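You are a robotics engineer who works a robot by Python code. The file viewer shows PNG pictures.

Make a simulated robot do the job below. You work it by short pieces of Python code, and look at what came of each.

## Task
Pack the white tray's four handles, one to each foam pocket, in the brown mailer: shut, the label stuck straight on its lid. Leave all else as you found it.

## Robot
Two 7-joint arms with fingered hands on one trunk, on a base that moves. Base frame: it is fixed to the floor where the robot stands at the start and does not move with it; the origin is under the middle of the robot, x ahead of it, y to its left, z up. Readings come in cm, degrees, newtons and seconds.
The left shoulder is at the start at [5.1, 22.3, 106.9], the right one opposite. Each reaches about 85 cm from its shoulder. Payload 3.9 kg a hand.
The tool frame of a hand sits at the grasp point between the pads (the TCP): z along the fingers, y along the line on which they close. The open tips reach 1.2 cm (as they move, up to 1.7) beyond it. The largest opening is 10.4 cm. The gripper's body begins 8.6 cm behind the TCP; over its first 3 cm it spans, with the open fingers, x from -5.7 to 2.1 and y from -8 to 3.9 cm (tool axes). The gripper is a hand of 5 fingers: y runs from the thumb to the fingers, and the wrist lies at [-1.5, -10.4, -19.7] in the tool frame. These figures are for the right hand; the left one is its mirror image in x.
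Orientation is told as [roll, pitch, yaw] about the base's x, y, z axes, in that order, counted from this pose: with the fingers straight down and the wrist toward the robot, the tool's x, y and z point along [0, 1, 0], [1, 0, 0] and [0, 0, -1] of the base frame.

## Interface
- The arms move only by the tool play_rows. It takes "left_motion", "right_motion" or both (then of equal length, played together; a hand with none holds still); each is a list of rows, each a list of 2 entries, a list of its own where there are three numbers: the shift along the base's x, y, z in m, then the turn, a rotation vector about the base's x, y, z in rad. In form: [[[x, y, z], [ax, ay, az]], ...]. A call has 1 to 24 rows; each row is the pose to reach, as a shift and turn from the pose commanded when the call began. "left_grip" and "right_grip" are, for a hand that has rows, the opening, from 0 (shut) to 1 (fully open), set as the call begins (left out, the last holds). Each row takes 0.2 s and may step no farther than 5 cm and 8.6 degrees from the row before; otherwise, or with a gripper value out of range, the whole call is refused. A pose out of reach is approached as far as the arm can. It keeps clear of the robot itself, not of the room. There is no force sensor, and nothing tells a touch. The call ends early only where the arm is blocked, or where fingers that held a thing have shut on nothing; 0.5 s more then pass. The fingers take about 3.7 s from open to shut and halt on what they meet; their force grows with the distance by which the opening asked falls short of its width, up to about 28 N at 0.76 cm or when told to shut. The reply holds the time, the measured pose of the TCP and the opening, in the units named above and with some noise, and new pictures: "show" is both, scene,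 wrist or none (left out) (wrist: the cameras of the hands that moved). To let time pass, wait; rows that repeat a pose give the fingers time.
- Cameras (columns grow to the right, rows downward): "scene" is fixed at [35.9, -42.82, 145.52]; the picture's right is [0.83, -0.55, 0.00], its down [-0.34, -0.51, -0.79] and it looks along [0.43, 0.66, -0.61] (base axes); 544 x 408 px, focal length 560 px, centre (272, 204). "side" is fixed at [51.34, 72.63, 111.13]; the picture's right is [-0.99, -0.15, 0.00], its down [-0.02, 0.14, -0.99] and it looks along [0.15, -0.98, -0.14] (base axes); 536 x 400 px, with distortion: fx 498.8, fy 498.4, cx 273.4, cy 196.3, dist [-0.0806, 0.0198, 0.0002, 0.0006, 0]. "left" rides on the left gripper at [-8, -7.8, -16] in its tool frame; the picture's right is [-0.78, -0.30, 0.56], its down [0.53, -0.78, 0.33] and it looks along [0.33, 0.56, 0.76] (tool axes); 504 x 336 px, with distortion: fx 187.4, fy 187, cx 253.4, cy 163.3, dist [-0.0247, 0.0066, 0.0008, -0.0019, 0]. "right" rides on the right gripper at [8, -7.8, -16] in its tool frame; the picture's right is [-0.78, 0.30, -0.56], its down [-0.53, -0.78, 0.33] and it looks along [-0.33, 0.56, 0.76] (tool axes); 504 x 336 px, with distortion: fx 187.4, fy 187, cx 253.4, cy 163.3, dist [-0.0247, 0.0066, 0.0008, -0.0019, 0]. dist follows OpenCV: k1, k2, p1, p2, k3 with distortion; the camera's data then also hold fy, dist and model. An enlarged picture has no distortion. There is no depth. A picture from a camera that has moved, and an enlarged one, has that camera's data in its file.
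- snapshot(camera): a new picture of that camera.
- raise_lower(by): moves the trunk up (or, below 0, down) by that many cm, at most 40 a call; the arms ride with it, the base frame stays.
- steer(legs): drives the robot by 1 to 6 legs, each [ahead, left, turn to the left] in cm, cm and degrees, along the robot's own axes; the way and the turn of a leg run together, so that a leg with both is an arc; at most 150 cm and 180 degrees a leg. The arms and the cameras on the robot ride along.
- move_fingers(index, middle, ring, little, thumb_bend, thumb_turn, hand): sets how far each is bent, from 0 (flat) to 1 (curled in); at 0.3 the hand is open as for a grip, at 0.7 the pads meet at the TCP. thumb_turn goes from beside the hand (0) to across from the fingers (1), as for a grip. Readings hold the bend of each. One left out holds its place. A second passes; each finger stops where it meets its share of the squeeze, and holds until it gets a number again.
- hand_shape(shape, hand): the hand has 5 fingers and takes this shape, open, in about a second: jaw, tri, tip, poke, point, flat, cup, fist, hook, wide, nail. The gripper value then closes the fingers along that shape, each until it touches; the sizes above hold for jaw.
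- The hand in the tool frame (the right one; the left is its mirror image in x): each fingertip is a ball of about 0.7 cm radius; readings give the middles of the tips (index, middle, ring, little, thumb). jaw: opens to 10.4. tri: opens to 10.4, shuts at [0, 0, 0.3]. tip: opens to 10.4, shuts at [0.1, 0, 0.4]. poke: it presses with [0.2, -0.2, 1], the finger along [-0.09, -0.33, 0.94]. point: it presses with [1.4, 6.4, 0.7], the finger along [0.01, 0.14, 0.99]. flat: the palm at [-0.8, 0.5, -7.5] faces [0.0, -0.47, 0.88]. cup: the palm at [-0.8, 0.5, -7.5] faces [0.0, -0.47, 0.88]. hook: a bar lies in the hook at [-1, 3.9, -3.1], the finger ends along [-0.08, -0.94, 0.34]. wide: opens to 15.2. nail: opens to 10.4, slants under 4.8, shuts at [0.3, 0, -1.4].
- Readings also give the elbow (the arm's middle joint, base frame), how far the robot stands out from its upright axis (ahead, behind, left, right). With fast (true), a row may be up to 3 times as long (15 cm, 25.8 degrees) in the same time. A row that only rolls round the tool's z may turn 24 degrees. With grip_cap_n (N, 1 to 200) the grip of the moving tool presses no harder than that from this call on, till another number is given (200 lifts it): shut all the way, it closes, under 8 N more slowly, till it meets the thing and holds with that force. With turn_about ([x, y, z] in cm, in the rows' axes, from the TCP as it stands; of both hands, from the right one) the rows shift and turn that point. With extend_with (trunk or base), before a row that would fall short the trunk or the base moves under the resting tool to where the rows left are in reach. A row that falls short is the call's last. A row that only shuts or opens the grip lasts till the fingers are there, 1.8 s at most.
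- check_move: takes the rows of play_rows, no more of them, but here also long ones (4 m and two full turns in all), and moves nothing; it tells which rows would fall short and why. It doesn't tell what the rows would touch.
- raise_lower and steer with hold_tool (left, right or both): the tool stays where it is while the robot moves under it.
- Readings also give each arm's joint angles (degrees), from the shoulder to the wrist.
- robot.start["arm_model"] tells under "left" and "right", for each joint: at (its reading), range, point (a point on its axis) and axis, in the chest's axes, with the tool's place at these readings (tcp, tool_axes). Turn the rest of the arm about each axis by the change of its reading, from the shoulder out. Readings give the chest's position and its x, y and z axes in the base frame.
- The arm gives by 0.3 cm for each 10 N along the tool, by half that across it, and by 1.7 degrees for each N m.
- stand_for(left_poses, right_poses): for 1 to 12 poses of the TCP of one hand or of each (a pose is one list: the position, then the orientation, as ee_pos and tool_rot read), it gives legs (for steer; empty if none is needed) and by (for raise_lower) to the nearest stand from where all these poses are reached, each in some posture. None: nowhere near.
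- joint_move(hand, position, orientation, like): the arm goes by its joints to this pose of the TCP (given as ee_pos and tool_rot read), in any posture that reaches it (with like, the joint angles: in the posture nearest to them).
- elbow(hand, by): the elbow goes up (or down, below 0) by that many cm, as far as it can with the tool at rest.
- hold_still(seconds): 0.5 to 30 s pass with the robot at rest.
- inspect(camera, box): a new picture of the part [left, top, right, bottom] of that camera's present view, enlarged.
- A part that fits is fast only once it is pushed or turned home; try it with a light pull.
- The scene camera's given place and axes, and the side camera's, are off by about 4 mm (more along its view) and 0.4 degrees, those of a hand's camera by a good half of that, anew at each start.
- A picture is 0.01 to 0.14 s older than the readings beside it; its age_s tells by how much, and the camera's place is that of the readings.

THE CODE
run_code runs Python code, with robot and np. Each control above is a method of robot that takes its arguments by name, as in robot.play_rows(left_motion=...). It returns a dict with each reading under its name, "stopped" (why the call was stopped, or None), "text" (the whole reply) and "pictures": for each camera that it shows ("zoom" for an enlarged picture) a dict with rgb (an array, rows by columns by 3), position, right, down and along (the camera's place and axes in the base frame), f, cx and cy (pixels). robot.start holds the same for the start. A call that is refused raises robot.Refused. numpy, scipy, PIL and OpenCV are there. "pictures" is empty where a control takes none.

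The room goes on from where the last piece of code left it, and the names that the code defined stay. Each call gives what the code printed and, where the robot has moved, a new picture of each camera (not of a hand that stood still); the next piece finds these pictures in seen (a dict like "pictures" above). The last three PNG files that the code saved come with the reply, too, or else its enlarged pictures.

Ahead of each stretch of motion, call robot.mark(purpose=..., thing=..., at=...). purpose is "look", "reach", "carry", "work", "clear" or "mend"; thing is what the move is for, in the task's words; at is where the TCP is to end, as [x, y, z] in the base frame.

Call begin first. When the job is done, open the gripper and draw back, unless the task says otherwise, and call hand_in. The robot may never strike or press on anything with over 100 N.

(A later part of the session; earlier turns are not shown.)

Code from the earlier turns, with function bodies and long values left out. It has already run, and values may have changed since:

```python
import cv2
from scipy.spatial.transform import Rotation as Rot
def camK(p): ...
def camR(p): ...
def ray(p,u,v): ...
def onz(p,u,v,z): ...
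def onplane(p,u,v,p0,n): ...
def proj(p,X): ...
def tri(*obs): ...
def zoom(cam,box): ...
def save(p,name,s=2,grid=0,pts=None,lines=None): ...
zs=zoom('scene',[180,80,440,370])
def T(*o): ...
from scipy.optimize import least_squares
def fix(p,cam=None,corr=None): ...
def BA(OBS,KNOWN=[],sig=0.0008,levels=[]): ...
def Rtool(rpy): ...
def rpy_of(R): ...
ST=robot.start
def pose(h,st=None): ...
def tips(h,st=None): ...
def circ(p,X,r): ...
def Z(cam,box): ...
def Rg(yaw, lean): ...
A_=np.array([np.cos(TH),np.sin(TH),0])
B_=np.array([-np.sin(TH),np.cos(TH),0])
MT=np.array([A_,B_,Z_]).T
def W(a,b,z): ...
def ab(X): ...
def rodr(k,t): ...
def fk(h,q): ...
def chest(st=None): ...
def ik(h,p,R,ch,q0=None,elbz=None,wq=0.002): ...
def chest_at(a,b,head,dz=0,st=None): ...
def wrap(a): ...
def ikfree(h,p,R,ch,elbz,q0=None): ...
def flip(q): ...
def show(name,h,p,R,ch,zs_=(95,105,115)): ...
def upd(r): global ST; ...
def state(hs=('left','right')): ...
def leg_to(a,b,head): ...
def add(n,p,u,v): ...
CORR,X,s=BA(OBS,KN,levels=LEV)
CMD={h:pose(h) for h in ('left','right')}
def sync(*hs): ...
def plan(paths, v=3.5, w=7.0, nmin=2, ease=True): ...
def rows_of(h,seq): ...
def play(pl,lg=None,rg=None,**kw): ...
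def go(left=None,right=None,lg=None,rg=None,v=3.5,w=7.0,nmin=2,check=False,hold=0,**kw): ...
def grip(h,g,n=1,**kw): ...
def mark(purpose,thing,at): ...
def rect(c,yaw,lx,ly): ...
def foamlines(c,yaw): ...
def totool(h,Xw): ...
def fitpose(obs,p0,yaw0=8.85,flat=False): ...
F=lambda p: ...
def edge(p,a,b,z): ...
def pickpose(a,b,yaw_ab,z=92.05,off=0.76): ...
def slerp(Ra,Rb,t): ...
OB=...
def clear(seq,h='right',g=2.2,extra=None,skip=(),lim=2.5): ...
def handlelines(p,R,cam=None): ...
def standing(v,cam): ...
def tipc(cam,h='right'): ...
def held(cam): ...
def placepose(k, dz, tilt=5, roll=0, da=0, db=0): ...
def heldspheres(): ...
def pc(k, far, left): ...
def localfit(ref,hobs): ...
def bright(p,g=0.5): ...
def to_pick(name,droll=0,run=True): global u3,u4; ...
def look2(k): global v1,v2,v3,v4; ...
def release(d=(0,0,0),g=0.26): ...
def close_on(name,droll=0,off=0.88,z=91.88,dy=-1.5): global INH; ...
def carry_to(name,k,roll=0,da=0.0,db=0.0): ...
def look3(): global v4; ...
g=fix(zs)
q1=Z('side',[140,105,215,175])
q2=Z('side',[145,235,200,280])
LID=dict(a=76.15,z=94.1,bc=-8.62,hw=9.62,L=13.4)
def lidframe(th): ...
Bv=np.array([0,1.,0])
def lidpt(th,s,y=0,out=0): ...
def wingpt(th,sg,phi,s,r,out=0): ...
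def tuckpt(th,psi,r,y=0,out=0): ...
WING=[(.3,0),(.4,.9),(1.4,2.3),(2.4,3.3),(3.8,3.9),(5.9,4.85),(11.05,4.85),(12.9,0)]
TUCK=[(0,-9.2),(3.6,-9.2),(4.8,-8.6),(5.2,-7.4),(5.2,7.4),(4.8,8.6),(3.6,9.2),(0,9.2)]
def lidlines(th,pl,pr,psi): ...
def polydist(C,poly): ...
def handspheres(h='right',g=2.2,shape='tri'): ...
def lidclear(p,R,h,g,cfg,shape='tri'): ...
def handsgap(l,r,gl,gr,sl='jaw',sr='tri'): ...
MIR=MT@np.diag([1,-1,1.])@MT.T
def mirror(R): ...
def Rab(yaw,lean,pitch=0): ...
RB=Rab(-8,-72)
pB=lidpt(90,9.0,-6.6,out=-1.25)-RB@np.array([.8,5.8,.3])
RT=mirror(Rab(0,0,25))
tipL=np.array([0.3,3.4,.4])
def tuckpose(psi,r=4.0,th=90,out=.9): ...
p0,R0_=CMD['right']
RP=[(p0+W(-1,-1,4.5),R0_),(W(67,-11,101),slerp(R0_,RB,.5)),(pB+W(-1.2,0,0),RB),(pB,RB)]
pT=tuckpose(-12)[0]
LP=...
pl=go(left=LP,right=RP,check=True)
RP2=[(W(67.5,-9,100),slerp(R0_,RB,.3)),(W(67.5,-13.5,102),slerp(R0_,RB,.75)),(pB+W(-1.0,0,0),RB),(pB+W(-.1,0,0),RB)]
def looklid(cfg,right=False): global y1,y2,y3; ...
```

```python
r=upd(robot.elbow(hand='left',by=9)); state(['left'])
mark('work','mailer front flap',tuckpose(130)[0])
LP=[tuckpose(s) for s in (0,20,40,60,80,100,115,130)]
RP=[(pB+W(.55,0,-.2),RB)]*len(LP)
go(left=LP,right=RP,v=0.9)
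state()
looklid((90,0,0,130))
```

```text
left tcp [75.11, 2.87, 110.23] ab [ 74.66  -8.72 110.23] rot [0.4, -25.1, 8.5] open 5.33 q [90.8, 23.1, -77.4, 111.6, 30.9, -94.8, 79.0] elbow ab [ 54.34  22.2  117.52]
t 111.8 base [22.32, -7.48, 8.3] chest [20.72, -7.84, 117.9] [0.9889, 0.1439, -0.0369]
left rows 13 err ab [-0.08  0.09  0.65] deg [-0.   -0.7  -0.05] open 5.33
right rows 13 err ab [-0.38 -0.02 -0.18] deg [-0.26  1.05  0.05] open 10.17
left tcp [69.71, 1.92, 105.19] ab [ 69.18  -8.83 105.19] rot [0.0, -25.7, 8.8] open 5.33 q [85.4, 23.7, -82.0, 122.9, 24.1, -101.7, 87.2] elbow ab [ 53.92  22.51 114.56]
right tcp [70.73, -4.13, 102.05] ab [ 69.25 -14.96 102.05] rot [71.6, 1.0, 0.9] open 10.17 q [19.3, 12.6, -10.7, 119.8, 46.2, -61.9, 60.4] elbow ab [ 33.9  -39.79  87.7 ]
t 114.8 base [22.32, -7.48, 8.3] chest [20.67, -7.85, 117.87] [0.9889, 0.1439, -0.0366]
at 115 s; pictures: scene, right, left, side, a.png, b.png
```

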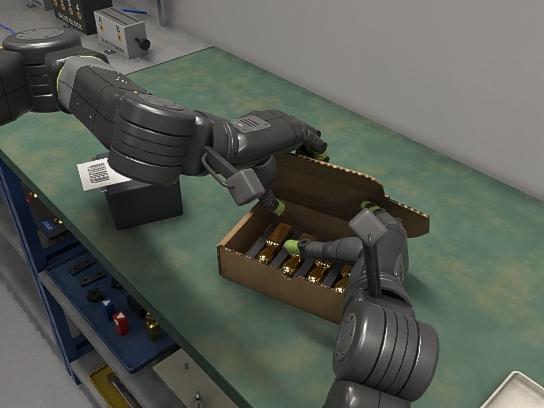

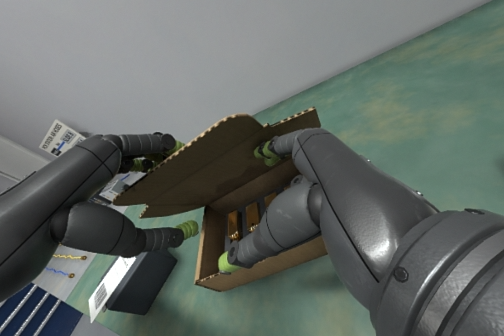

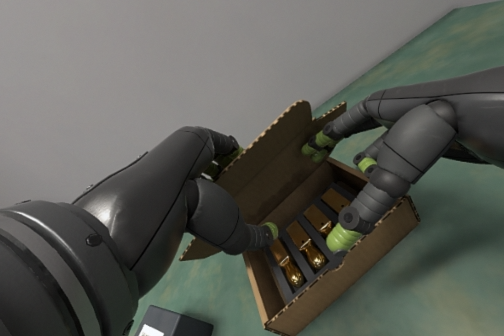

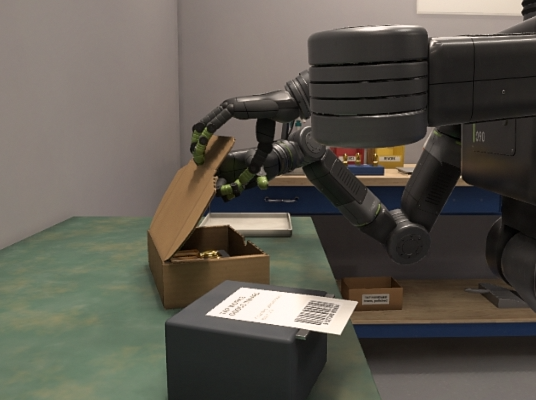

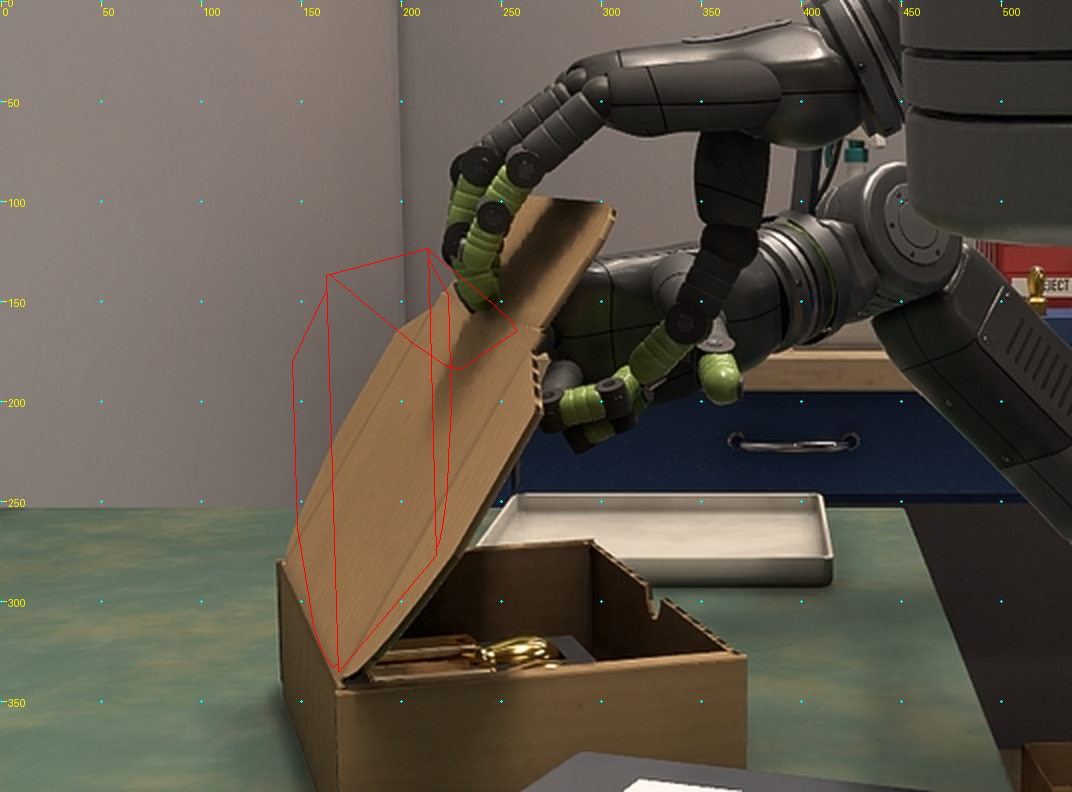

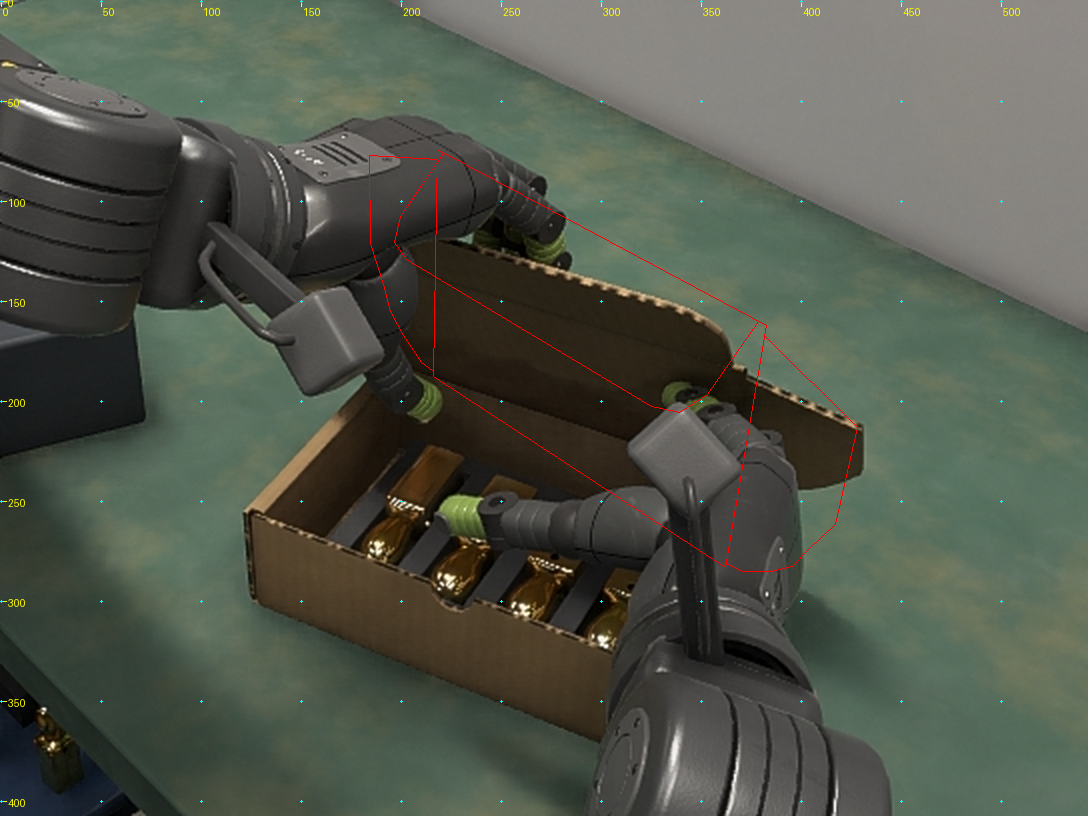

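```python
BOX=np.array([0.,0.,0.])   # shift a, shift b, yaw about the original centre
C0=W(69.28,-8.58,0)
def BX(Xw,box=None):
    b=BOX if box is None else box
    return (np.array(Xw)-C0)@Rot.from_euler('z',b[2],degrees=True).as_matrix().T+C0+W(b[0],b[1],0)
def BXi(Xw): return ab((np.array(Xw)-C0-W(BOX[0],BOX[1],0))@Rot.from_euler('z',BOX[2],degrees=True).as_matrix()+C0)
def feat(n,cfg):
    th,pl_,pr,psi=cfg
    if n=='wLtip': return wingpt(th,1,pl_,11.05,4.85)
    if n=='wRtip': return wingpt(th,-1,pr,11.05,4.85)
    if n=='wL2': return wingpt(th,1,pl_,5.9,4.85)
    if n=='wR2': return wingpt(th,-1,pr,5.9,4.85)
    if n=='lidL': return lidpt(th,13.45,9.68)
    if n=='lidR': return lidpt(th,13.45,-9.68)
    if n=='tL': return tuckpt(th,psi,5.2,7.4)
    if n=='tR': return tuckpt(th,psi,5.2,-7.4)
    return X[n]
CFG=np.array([60,0,0,0.])
def fitbox(obs,cfg0=None,fixbox=False):
    global BOX,CFG
    x0=np.r_[BOX,CFG if cfg0 is None else cfg0]
    def res(x):
        r=list((x-x0)*np.r_[[5 if fixbox else .005]*3,[.001]*4])
        for n,p,u,v in obs:
            o,d=ray(p,(u-1)/2,(v-1)/2); r+=list(np.cross(BX(feat(n,x[3:]),x[:3])-o,d))
        return np.array(r)
    s=least_squares(res,x0,loss='soft_l1',f_scale=.15); BOX=s.x[:3]; CFG=s.x[3:]
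    print('box',BOX,'cfg',CFG,'res',np.linalg.norm(s.fun[7:].reshape(-1,3),axis=1))
def boxlines(cfg=None):
    return [BX(L) for L in lidlines(*(CFG if cfg is None else cfg))]+[BX([X[k] for k in ('FLt','FRt','BRt','BLt','FLt')])]
fitbox([('FLt',y2,244,511),('FLb',y2,255,602),('notchL',y2,432,590),('notchR',y2,468,604),('wRtip',y2,860,427),('lidR',y2,746,369),('FLt',y1,746,656),('BLt',y1,335,690),('BRt',y1,277,560),('FRt',y1,592,540),('wLtip',y1,541,410)])
def looklid(cfg=None,sb=[130,85,300,290],cb=[200,70,440,350]):
    global y1,y2
    y1=Z('side',sb); save(y1,'a.png',2,50,lines=boxlines(cfg))
    y2=Z('scene',cb); save(y2,'b.png',2,50,lines=boxlines(cfg))
looklid()
print(ST['left_fingertips'],ST['right_fingertips'],ST['left_bend'],ST['right_bend'])
print(BXi(tips('left')),BXi(tips('right')))
y3=Z('right',[90,80,340,300]); save(bright(y3,.7),'c.png',2,50)
```

```text
box [ 3.23 -0.21 19.22] cfg [58.22  0.27  0.72  0.  ] res [0.06 0.04 0.33 0.38 0.05 0.   0.08 0.2  0.08 0.11 0.11]
[[-0.53, 3.63, 0.34], [1.12, 3.34, 0.54], [2.78, 3.58, -0.03], [4.2, 3.66, -1.17], [-0.04, -3.57, 0.27]] [[0.77, 5.84, 0.35], [-0.9, 5.91, 0.3], [-2.54, -0.7, -5.6], [-3.63, -0.83, -6.2], [0.02, -5.91, 0.19]] [0.48, 0.5, 0.49, 0.49, 0.5, 1.0] [0.3, 0.3, 0.95, 0.96, 0.3, 0.97]
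[[ 69.17  -9.14 106.46]
 [ 69.55  -7.53 106.15]
 [ 70.07  -5.95 106.77]
 [ 70.14  -4.47 107.83]
 [ 63.18  -6.53 103.4 ]] [[ 69.64 -15.49 102.57]
 [ 69.42 -16.02 101.  ]
 [ 60.75 -18.45 101.42]
 [ 60.21 -19.2  100.58]
 [ 59.   -10.47 102.11]]
at 115 s; pictures: a.png, b.png, c.png
```

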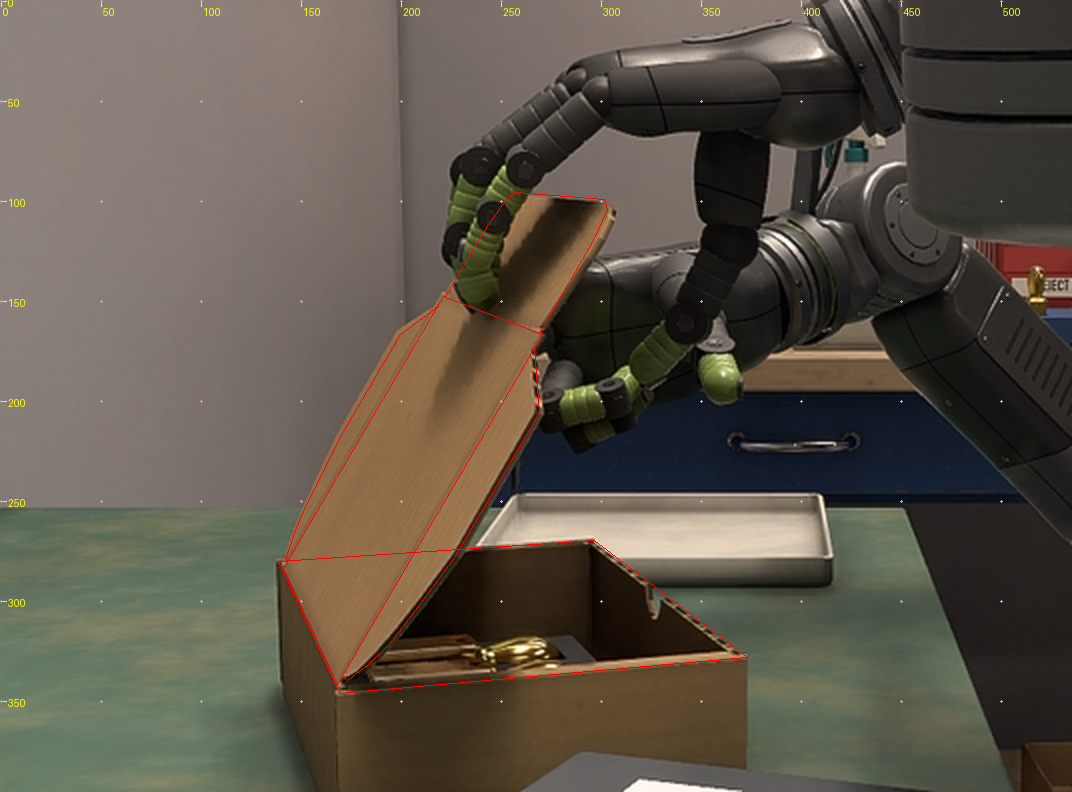

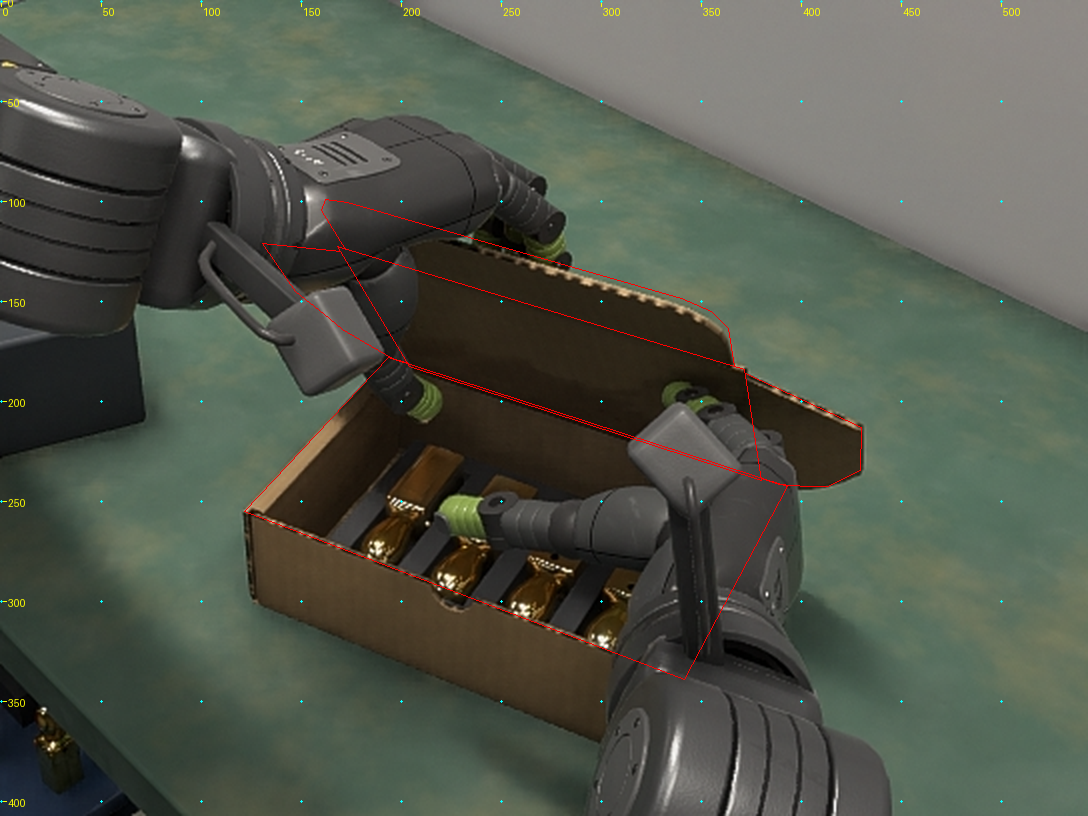

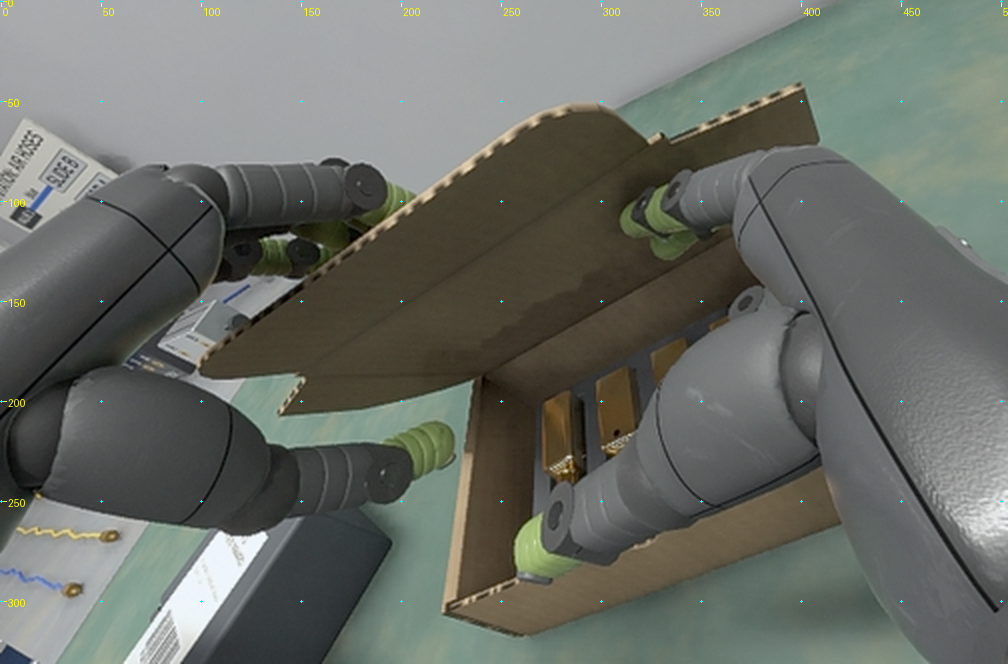

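```python
def Rbox(): return Rot.from_euler('z',BOX[2],degrees=True).as_matrix()
def lidclear(p,R,h,g,cfg=None,shape='tri'):
    S=handspheres(h,g,shape); C=p+S[:,:3]@R.T; out={}
    for n,poly in zip(('lid','wL','wR','tuck'),boxlines(cfg)):
        d=polydist(C,poly)-S[:,3]-.13; j=d.argmin(); out[n]=(round(float(d[j]),2),int(j))
    return out
pP=BX(tuckpt(60,3,2.6,-4.0)); RPn=Rbox()@mirror(Rab(0,0,24))
print(ab(pP),lidclear(pP,RPn,'left',5.3,(58,0,0,3),'jaw'),handsgap((pP,RPn),CMD['right'],5.3,10.3))
p0,R0_=CMD['left']
LP=[(p0+W(1.3,0,1.8),slerp(R0_,RPn,.2)),(pP,RPn)]
go(left=LP,check=True)
mark('mend','mailer lid',pP)
go(left=LP,v=1.5,w=5)
state()
looklid()
```

```text
[ 72.66 -13.02 107.89] {'lid': (3.25, 15), 'wL': (10.2, 25), 'wR': (5.59, 0), 'tuck': (1.95, 17)} 0.6096052723477152
5 rows; every row is in reach
left fingertips at the last pose, as now bent (base frame): [[77.0, -0.7, 109.1], [76.0, 0.7, 108.9], [75.2, 2.2, 109.5], [74.3, 3.3, 110.6], [71.0, -3.2, 106.3]]
left rows 7 err ab [-0.04  0.04  0.12] deg [ 0.26  0.09 -0.04] open 5.4
left tcp [73.75, -1.65, 108.01] ab [ 72.62 -12.98 108.01] rot [0.3, -24.0, 27.9] open 5.4 q [95.5, 6.4, -85.6, 100.7, 34.1, -113.4, 98.4] elbow ab [ 56.03  12.69 119.61]
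right tcp [70.85, -4.12, 102.37] ab [ 69.37 -14.97 102.37] rot [71.8, 0.1, 0.9] open 10.16 q [19.8, 12.6, -10.6, 120.1, 46.2, -61.7, 60.4] elbow ab [ 34.6  -40.02  87.56]
t 116.8 base [22.32, -7.48, 8.3] chest [20.59, -7.87, 117.71] [0.9888, 0.1438, -0.039]
at 117 s; pictures: scene, right, left, side, a.png, b.png
```

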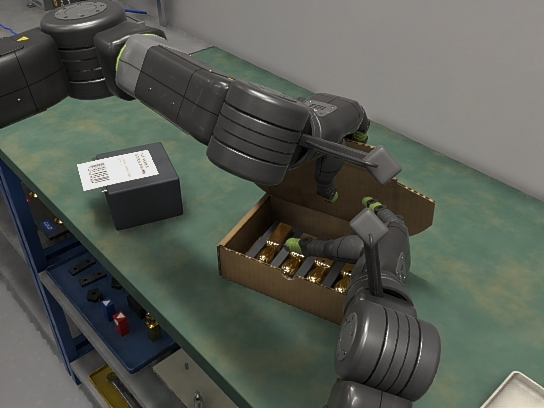

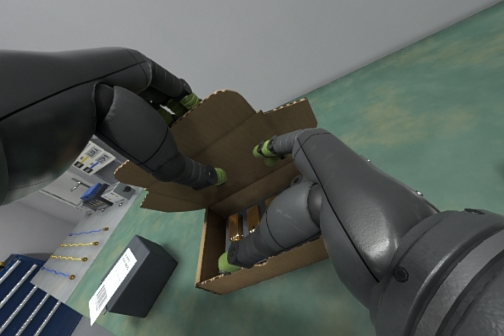

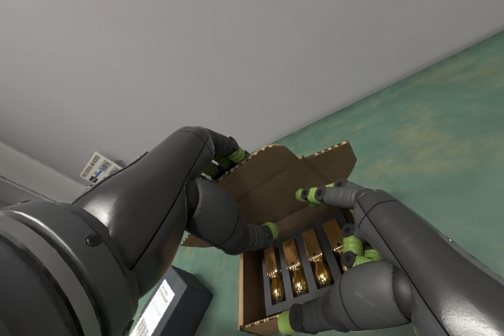

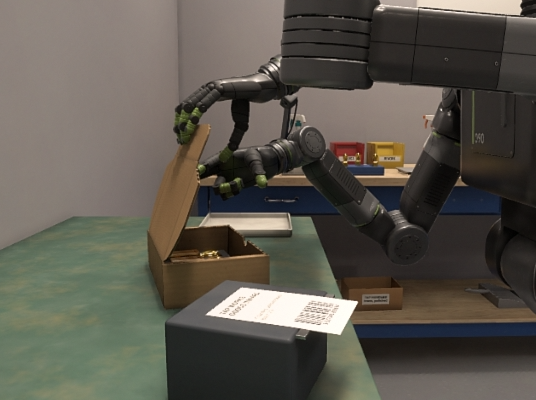

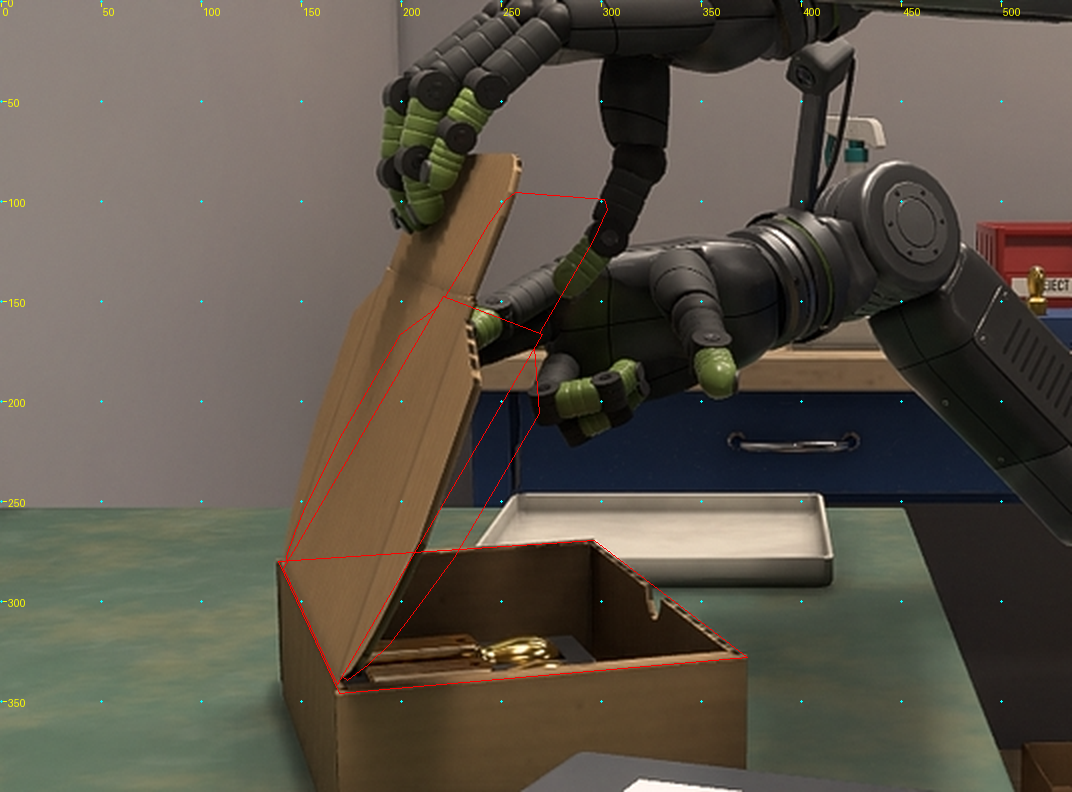

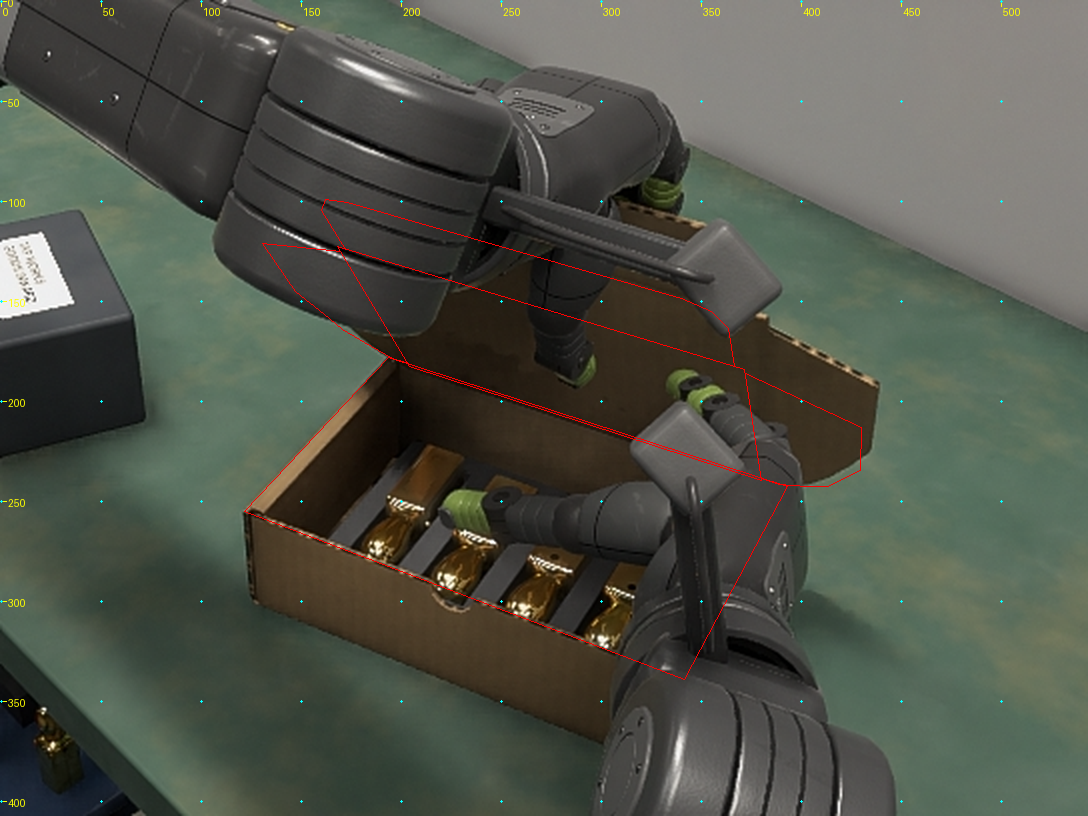

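```python
CFG=np.array([74,0,0,1.])
pP=BX(tuckpt(74,1,2.5,-4.0)); RPn=Rot.from_euler('z',14,degrees=True).as_matrix()@mirror(Rab(0,0,20))
TIPR=np.array([.85,3.95,.4])
RW=Rab(15,-72)
def tip_at(Xw,R,t=TIPR): return Xw-R@t,R
p0,R0_=CMD['right']
RP=[(p0+W(-.5,-7,0),slerp(R0_,RW,.3)),tip_at(W(79,-24.5,102.8),slerp(R0_,RW,.8)),tip_at(W(83.3,-23.3,103),RW),tip_at(BX(wingpt(74,-1,0,9,3.7,1.5)),RW)]
l0_,Rl0=CMD['left']
LP=[(pP,RPn)]*4
pl=go(left=LP,right=RP,check=True,v=2.2,w=5)
for i,(l,r_) in enumerate(zip(pl['left'],pl['right'])):
    gr=max(6.2,10.2-.56*i)
    print(i,lidclear(*r_,'right',gr),round(handsgap(l,r_,2,gr),1),clear([r_],g=gr,lim=1.5))
```

```text
12 rows; every row is in reach
left fingertips at the last pose, as now bent (base frame): [[80.3, 0.7, 110.3], [79.6, 2.3, 110.3], [78.9, 3.8, 110.7], [78.2, 5.0, 111.9], [74.0, -1.2, 108.0]]
right fingertips at the last pose, as now bent (base frame): [[86.0, -5.9, 103.3], [86.3, -6.4, 101.6], [82.7, -14.6, 101.9], [83.0, -15.5, 101.0], [75.4, -11.0, 102.4]]
0 {'lid': (3.13, 0), 'wL': (17.05, 0), 'wR': (3.49, 0), 'tuck': (4.16, 0)} 2.0 {}
1 {'lid': (4.21, 0), 'wL': (18.97, 0), 'wR': (4.21, 0), 'tuck': (4.92, 0)} 5.1 {}
2 {'lid': (5.42, 0), 'wL': (20.89, 0), 'wR': (5.19, 0), 'tuck': (6.0, 0)} 7.9 {}
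3 {'lid': (6.52, 0), 'wL': (22.66, 0), 'wR': (5.71, 0), 'tuck': (7.07, 0)} 9.7 {}
4 {'lid': (6.69, 0), 'wL': (23.92, 0), 'wR': (4.89, 0), 'tuck': (7.39, 0)} 10.7 {}
5 {'lid': (6.83, 0), 'wL': (24.96, 0), 'wR': (3.91, 0), 'tuck': (7.71, 0)} 11.7 {}
6 {'lid': (7.04, 0), 'wL': (25.8, 0), 'wR': (3.1, 0), 'tuck': (8.1, 0)} 12.5 {}
7 {'lid': (7.04, 0), 'wL': (26.18, 0), 'wR': (2.4, 0), 'tuck': (8.31, 0)} 12.6 {}
8 {'lid': (6.97, 0), 'wL': (26.19, 0), 'wR': (2.15, 0), 'tuck': (8.46, 0)} 12.6 {}
9 {'lid': (5.27, 0), 'wL': (24.36, 0), 'wR': (0.99, 0), 'tuck': (7.05, 0)} 11.0 {}
10 {'lid': (3.81, 0), 'wL': (22.84, 0), 'wR': (0.2, 6), 'tuck': (5.87, 0)} 9.7 {}
11 {'lid': (3.06, 0), 'wL': (22.07, 0), 'wR': (0.09, 6), 'tuck': (5.28, 0)} 9.1 {}
at 117 s; pictures: scene, side
```

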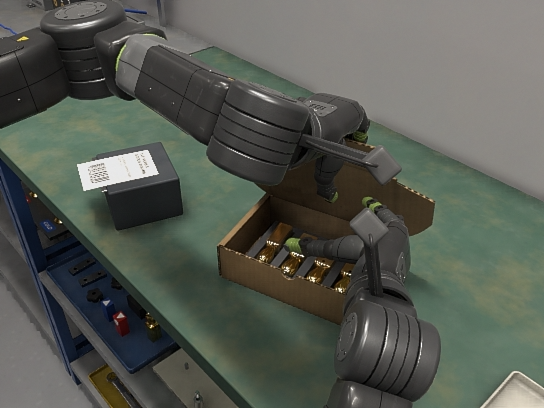

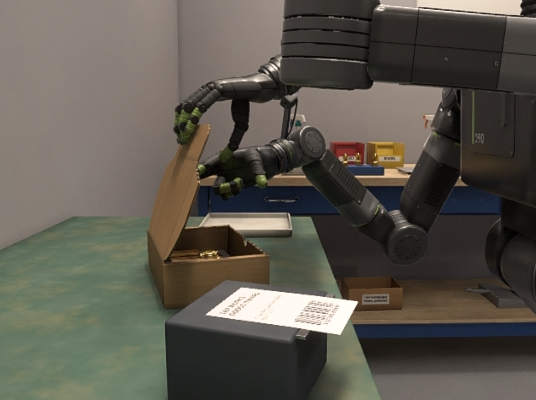

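```python
mark('reach','mailer right side flap',RP[-1][0])
play(pl,lg=0.0,rg=0.6,grip_cap_n=24)
state(); print(ST['left_fingertips'],ST['right_fingertips'])
looklid(sb=[110,85,290,290],cb=[210,80,480,350])
y3=Z('right',[130,60,350,270]); save(bright(y3,.7),'c.png',2,50,lines=boxlines())
```

```text
left rows 12 err ab [-0.06 -0.07 -0.  ] deg [ 0.34  0.19 -0.41] open 0.84
right rows 12 err ab [-0.21  0.02  0.04] deg [ 0.22 -0.04  0.05] open 6.29
left tcp [77.01, -0.03, 109.37] ab [ 76.09 -11.88 109.37] rot [0.4, -19.9, 22.3] open 0.84 q [98.7, 11.3, -85.4, 96.6, 39.9, -101.2, 91.0] elbow ab [ 55.81  15.69 121.72]
right tcp [80.87, -8.78, 102.52] ab [ 78.56 -21.12 102.52] rot [72.2, -0.1, 23.9] open 6.29 q [44.1, 18.6, -9.3, 75.7, 86.8, -72.7, 21.7] elbow ab [ 45.02 -43.58  96.15]
t 119.7 base [22.32, -7.48, 8.3] chest [20.82, -7.8, 117.76] [0.9888, 0.1438, -0.0387]
[[-0.42, 1.28, 0.04], [1.44, 0.87, 0.47], [2.63, 1.18, -0.02], [4.35, 1.32, -1.24], [0.01, -0.2, -0.08]] [[0.93, 3.83, 0.4], [-0.91, 3.98, 0.37], [-2.47, -0.74, -5.48], [-3.67, -0.82, -6.22], [-0.03, -3.91, 0.25]]
at 120 s; pictures: scene, right, left, side, a.png, b.png, c.png
```

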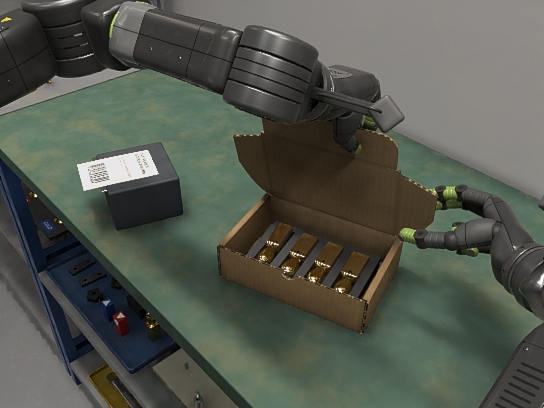

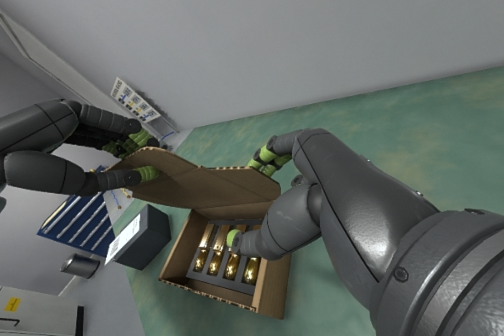

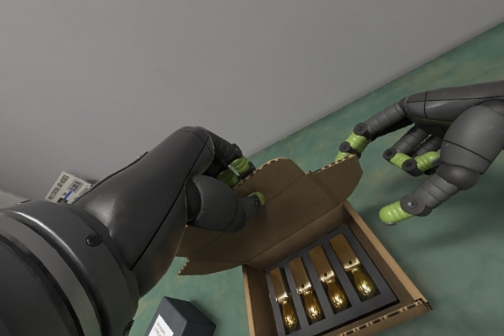

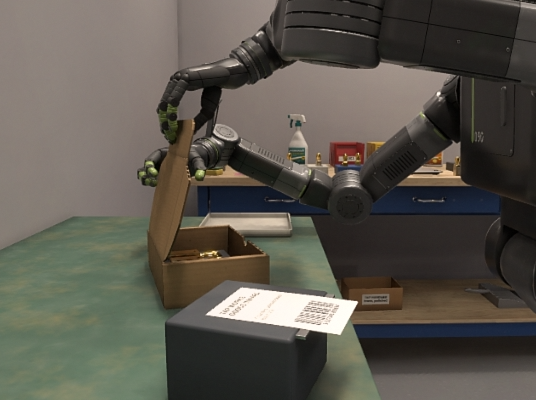

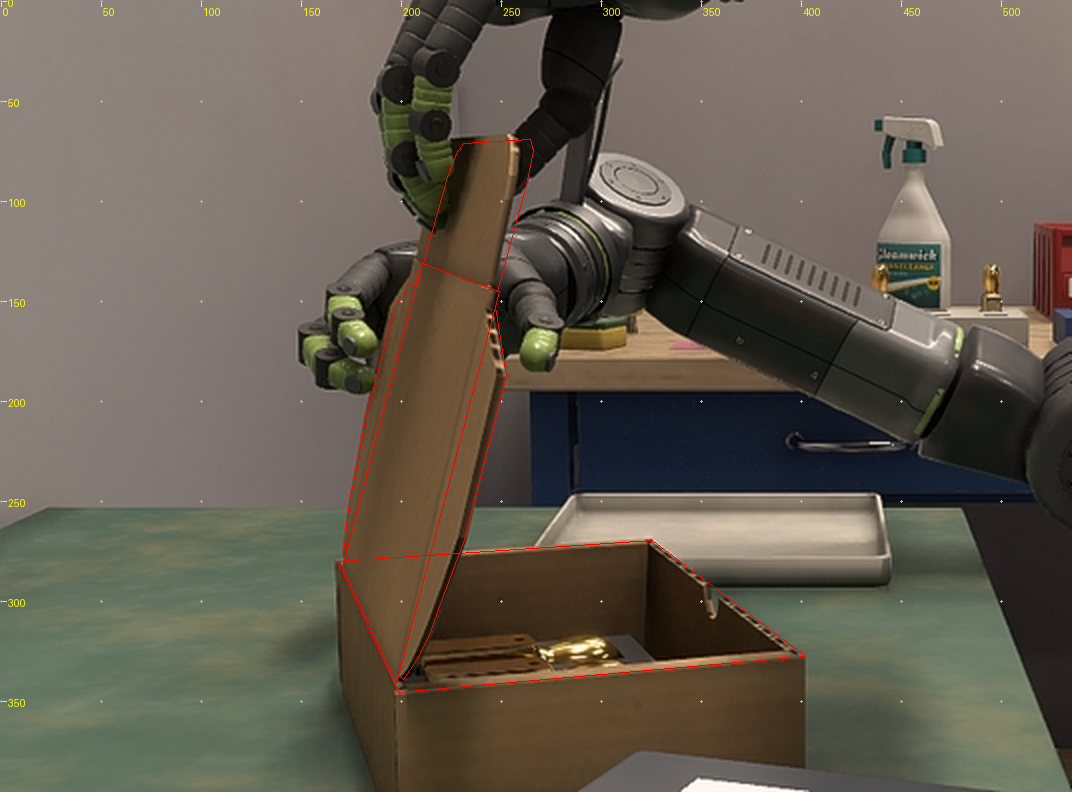

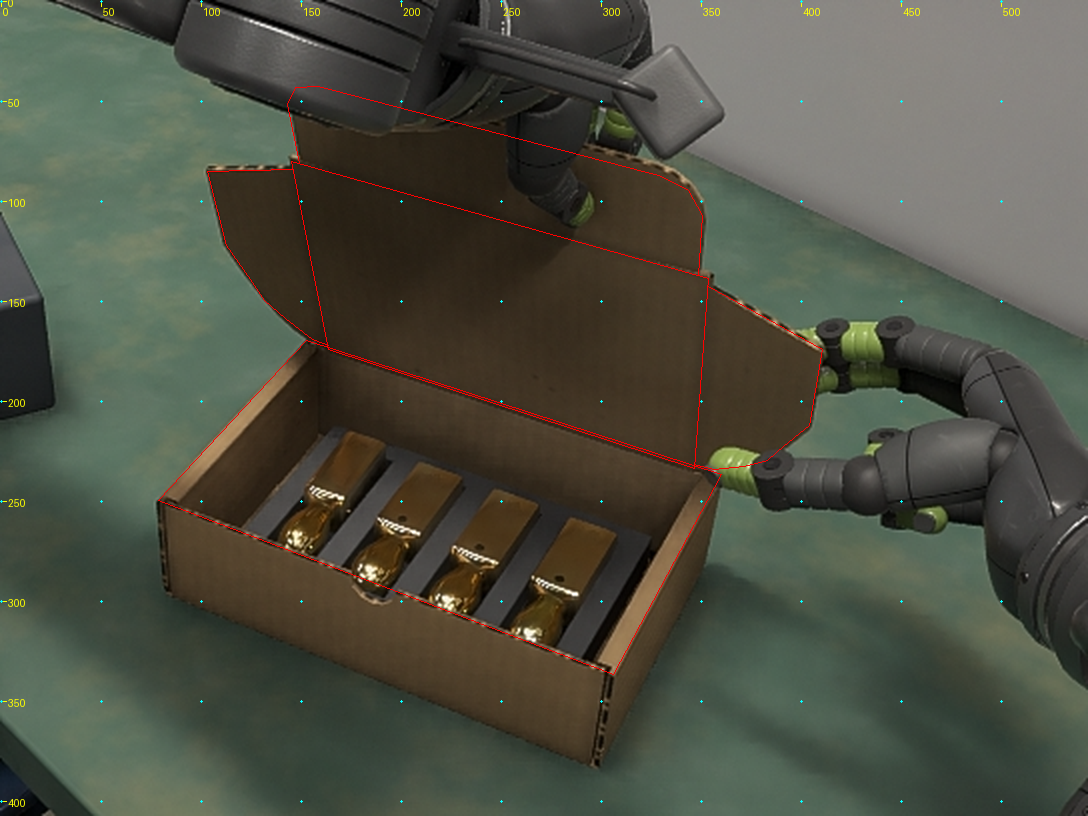

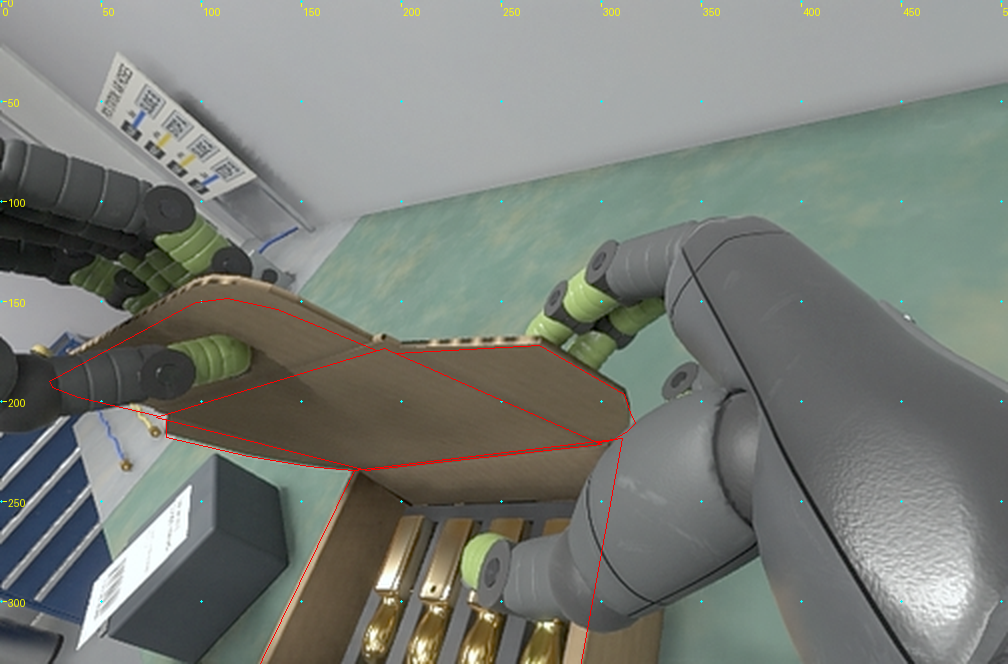

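```python
BOX1=BOX.copy()
def stage(k,phi,r=3.3):
    b=BOX1*(1-k); th=74+16*k
    l=(BX(tuckpt(th,0,2.5,-4.0),b),Rot.from_euler('z',14-17*k,degrees=True).as_matrix()@mirror(Rab(0,0,20-6*k)))
    return l,tip_at(BX(wingpt(th,-1,phi,9,r,1.0),b),Rab(15-15*k,-72))
st=[stage(.05,3),stage(.2,15),stage(.4,20)]
for l,r_ in st: print(ab(l[0]),ab(r_[0]+r_[1]@TIPR),handsgap(l,r_,1,6.2))
mark('work','mailer right side flap',st[-1][1][0])
go(left=[s[0] for s in st],right=[s[1] for s in st],v=.8,w=3)
state(); print(ST['left_fingertips'],ST['right_fingertips'])
BOX=BOX1*.6; CFG=np.array([80.4,0,20,0])
def look3v():
    global y3
    looklid(sb=[110,85,290,290],cb=[200,80,470,350])
    y3=Z('right',[130,60,350,270]); save(bright(y3,.7),'c.png',2,50,lines=boxlines())
look3v()
```

```text
[ 76.18 -11.77 109.44] [ 81.46 -19.47 103.  ] 8.82508765112305
[ 76.16 -11.76 109.6 ] [ 80.14 -20.07 102.9 ] 8.97603941621803
[ 76.16 -11.82 109.78] [ 78.91 -20.51 102.94] 9.043900476666492
left rows 7 err ab [-0.21 -0.14  0.07] deg [ 0.37  0.15 -0.33] open 0.24
right rows 7 err ab [-0.11 -0.04 -0.03] deg [ 0.03 -0.2   0.05] open 6.31
left tcp [76.88, -0.14, 109.85] ab [ 75.94 -11.97 109.85] rot [0.4, -17.5, 15.6] open 0.24 q [98.6, 14.3, -83.3, 98.1, 42.5, -96.0, 85.0] elbow ab [ 55.4   17.33 122.01]
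right tcp [77.46, -10.01, 102.23] ab [ 75.   -21.81 102.23] rot [72.0, -0.2, 17.9] open 6.31 q [34.4, 21.7, -7.1, 91.6, 82.4, -67.9, 31.2] elbow ab [ 40.77 -45.28  93.09]
t 121.6 base [22.32, -7.48, 8.3] chest [20.77, -7.81, 117.76] [0.9889, 0.1438, -0.0382]
[[-0.62, 1.1, 0.14], [1.26, 0.63, 0.53], [2.73, 0.76, -0.05], [4.33, 0.97, -1.22], [-0.13, -0.41, 0.15]] [[0.93, 3.83, 0.4], [-0.87, 3.86, 0.4], [-2.47, -0.74, -5.48], [-3.67, -0.82, -6.22], [-0.03, -3.91, 0.25]]
at 122 s; pictures: scene, right, left, side, a.png, b.png, c.png
```

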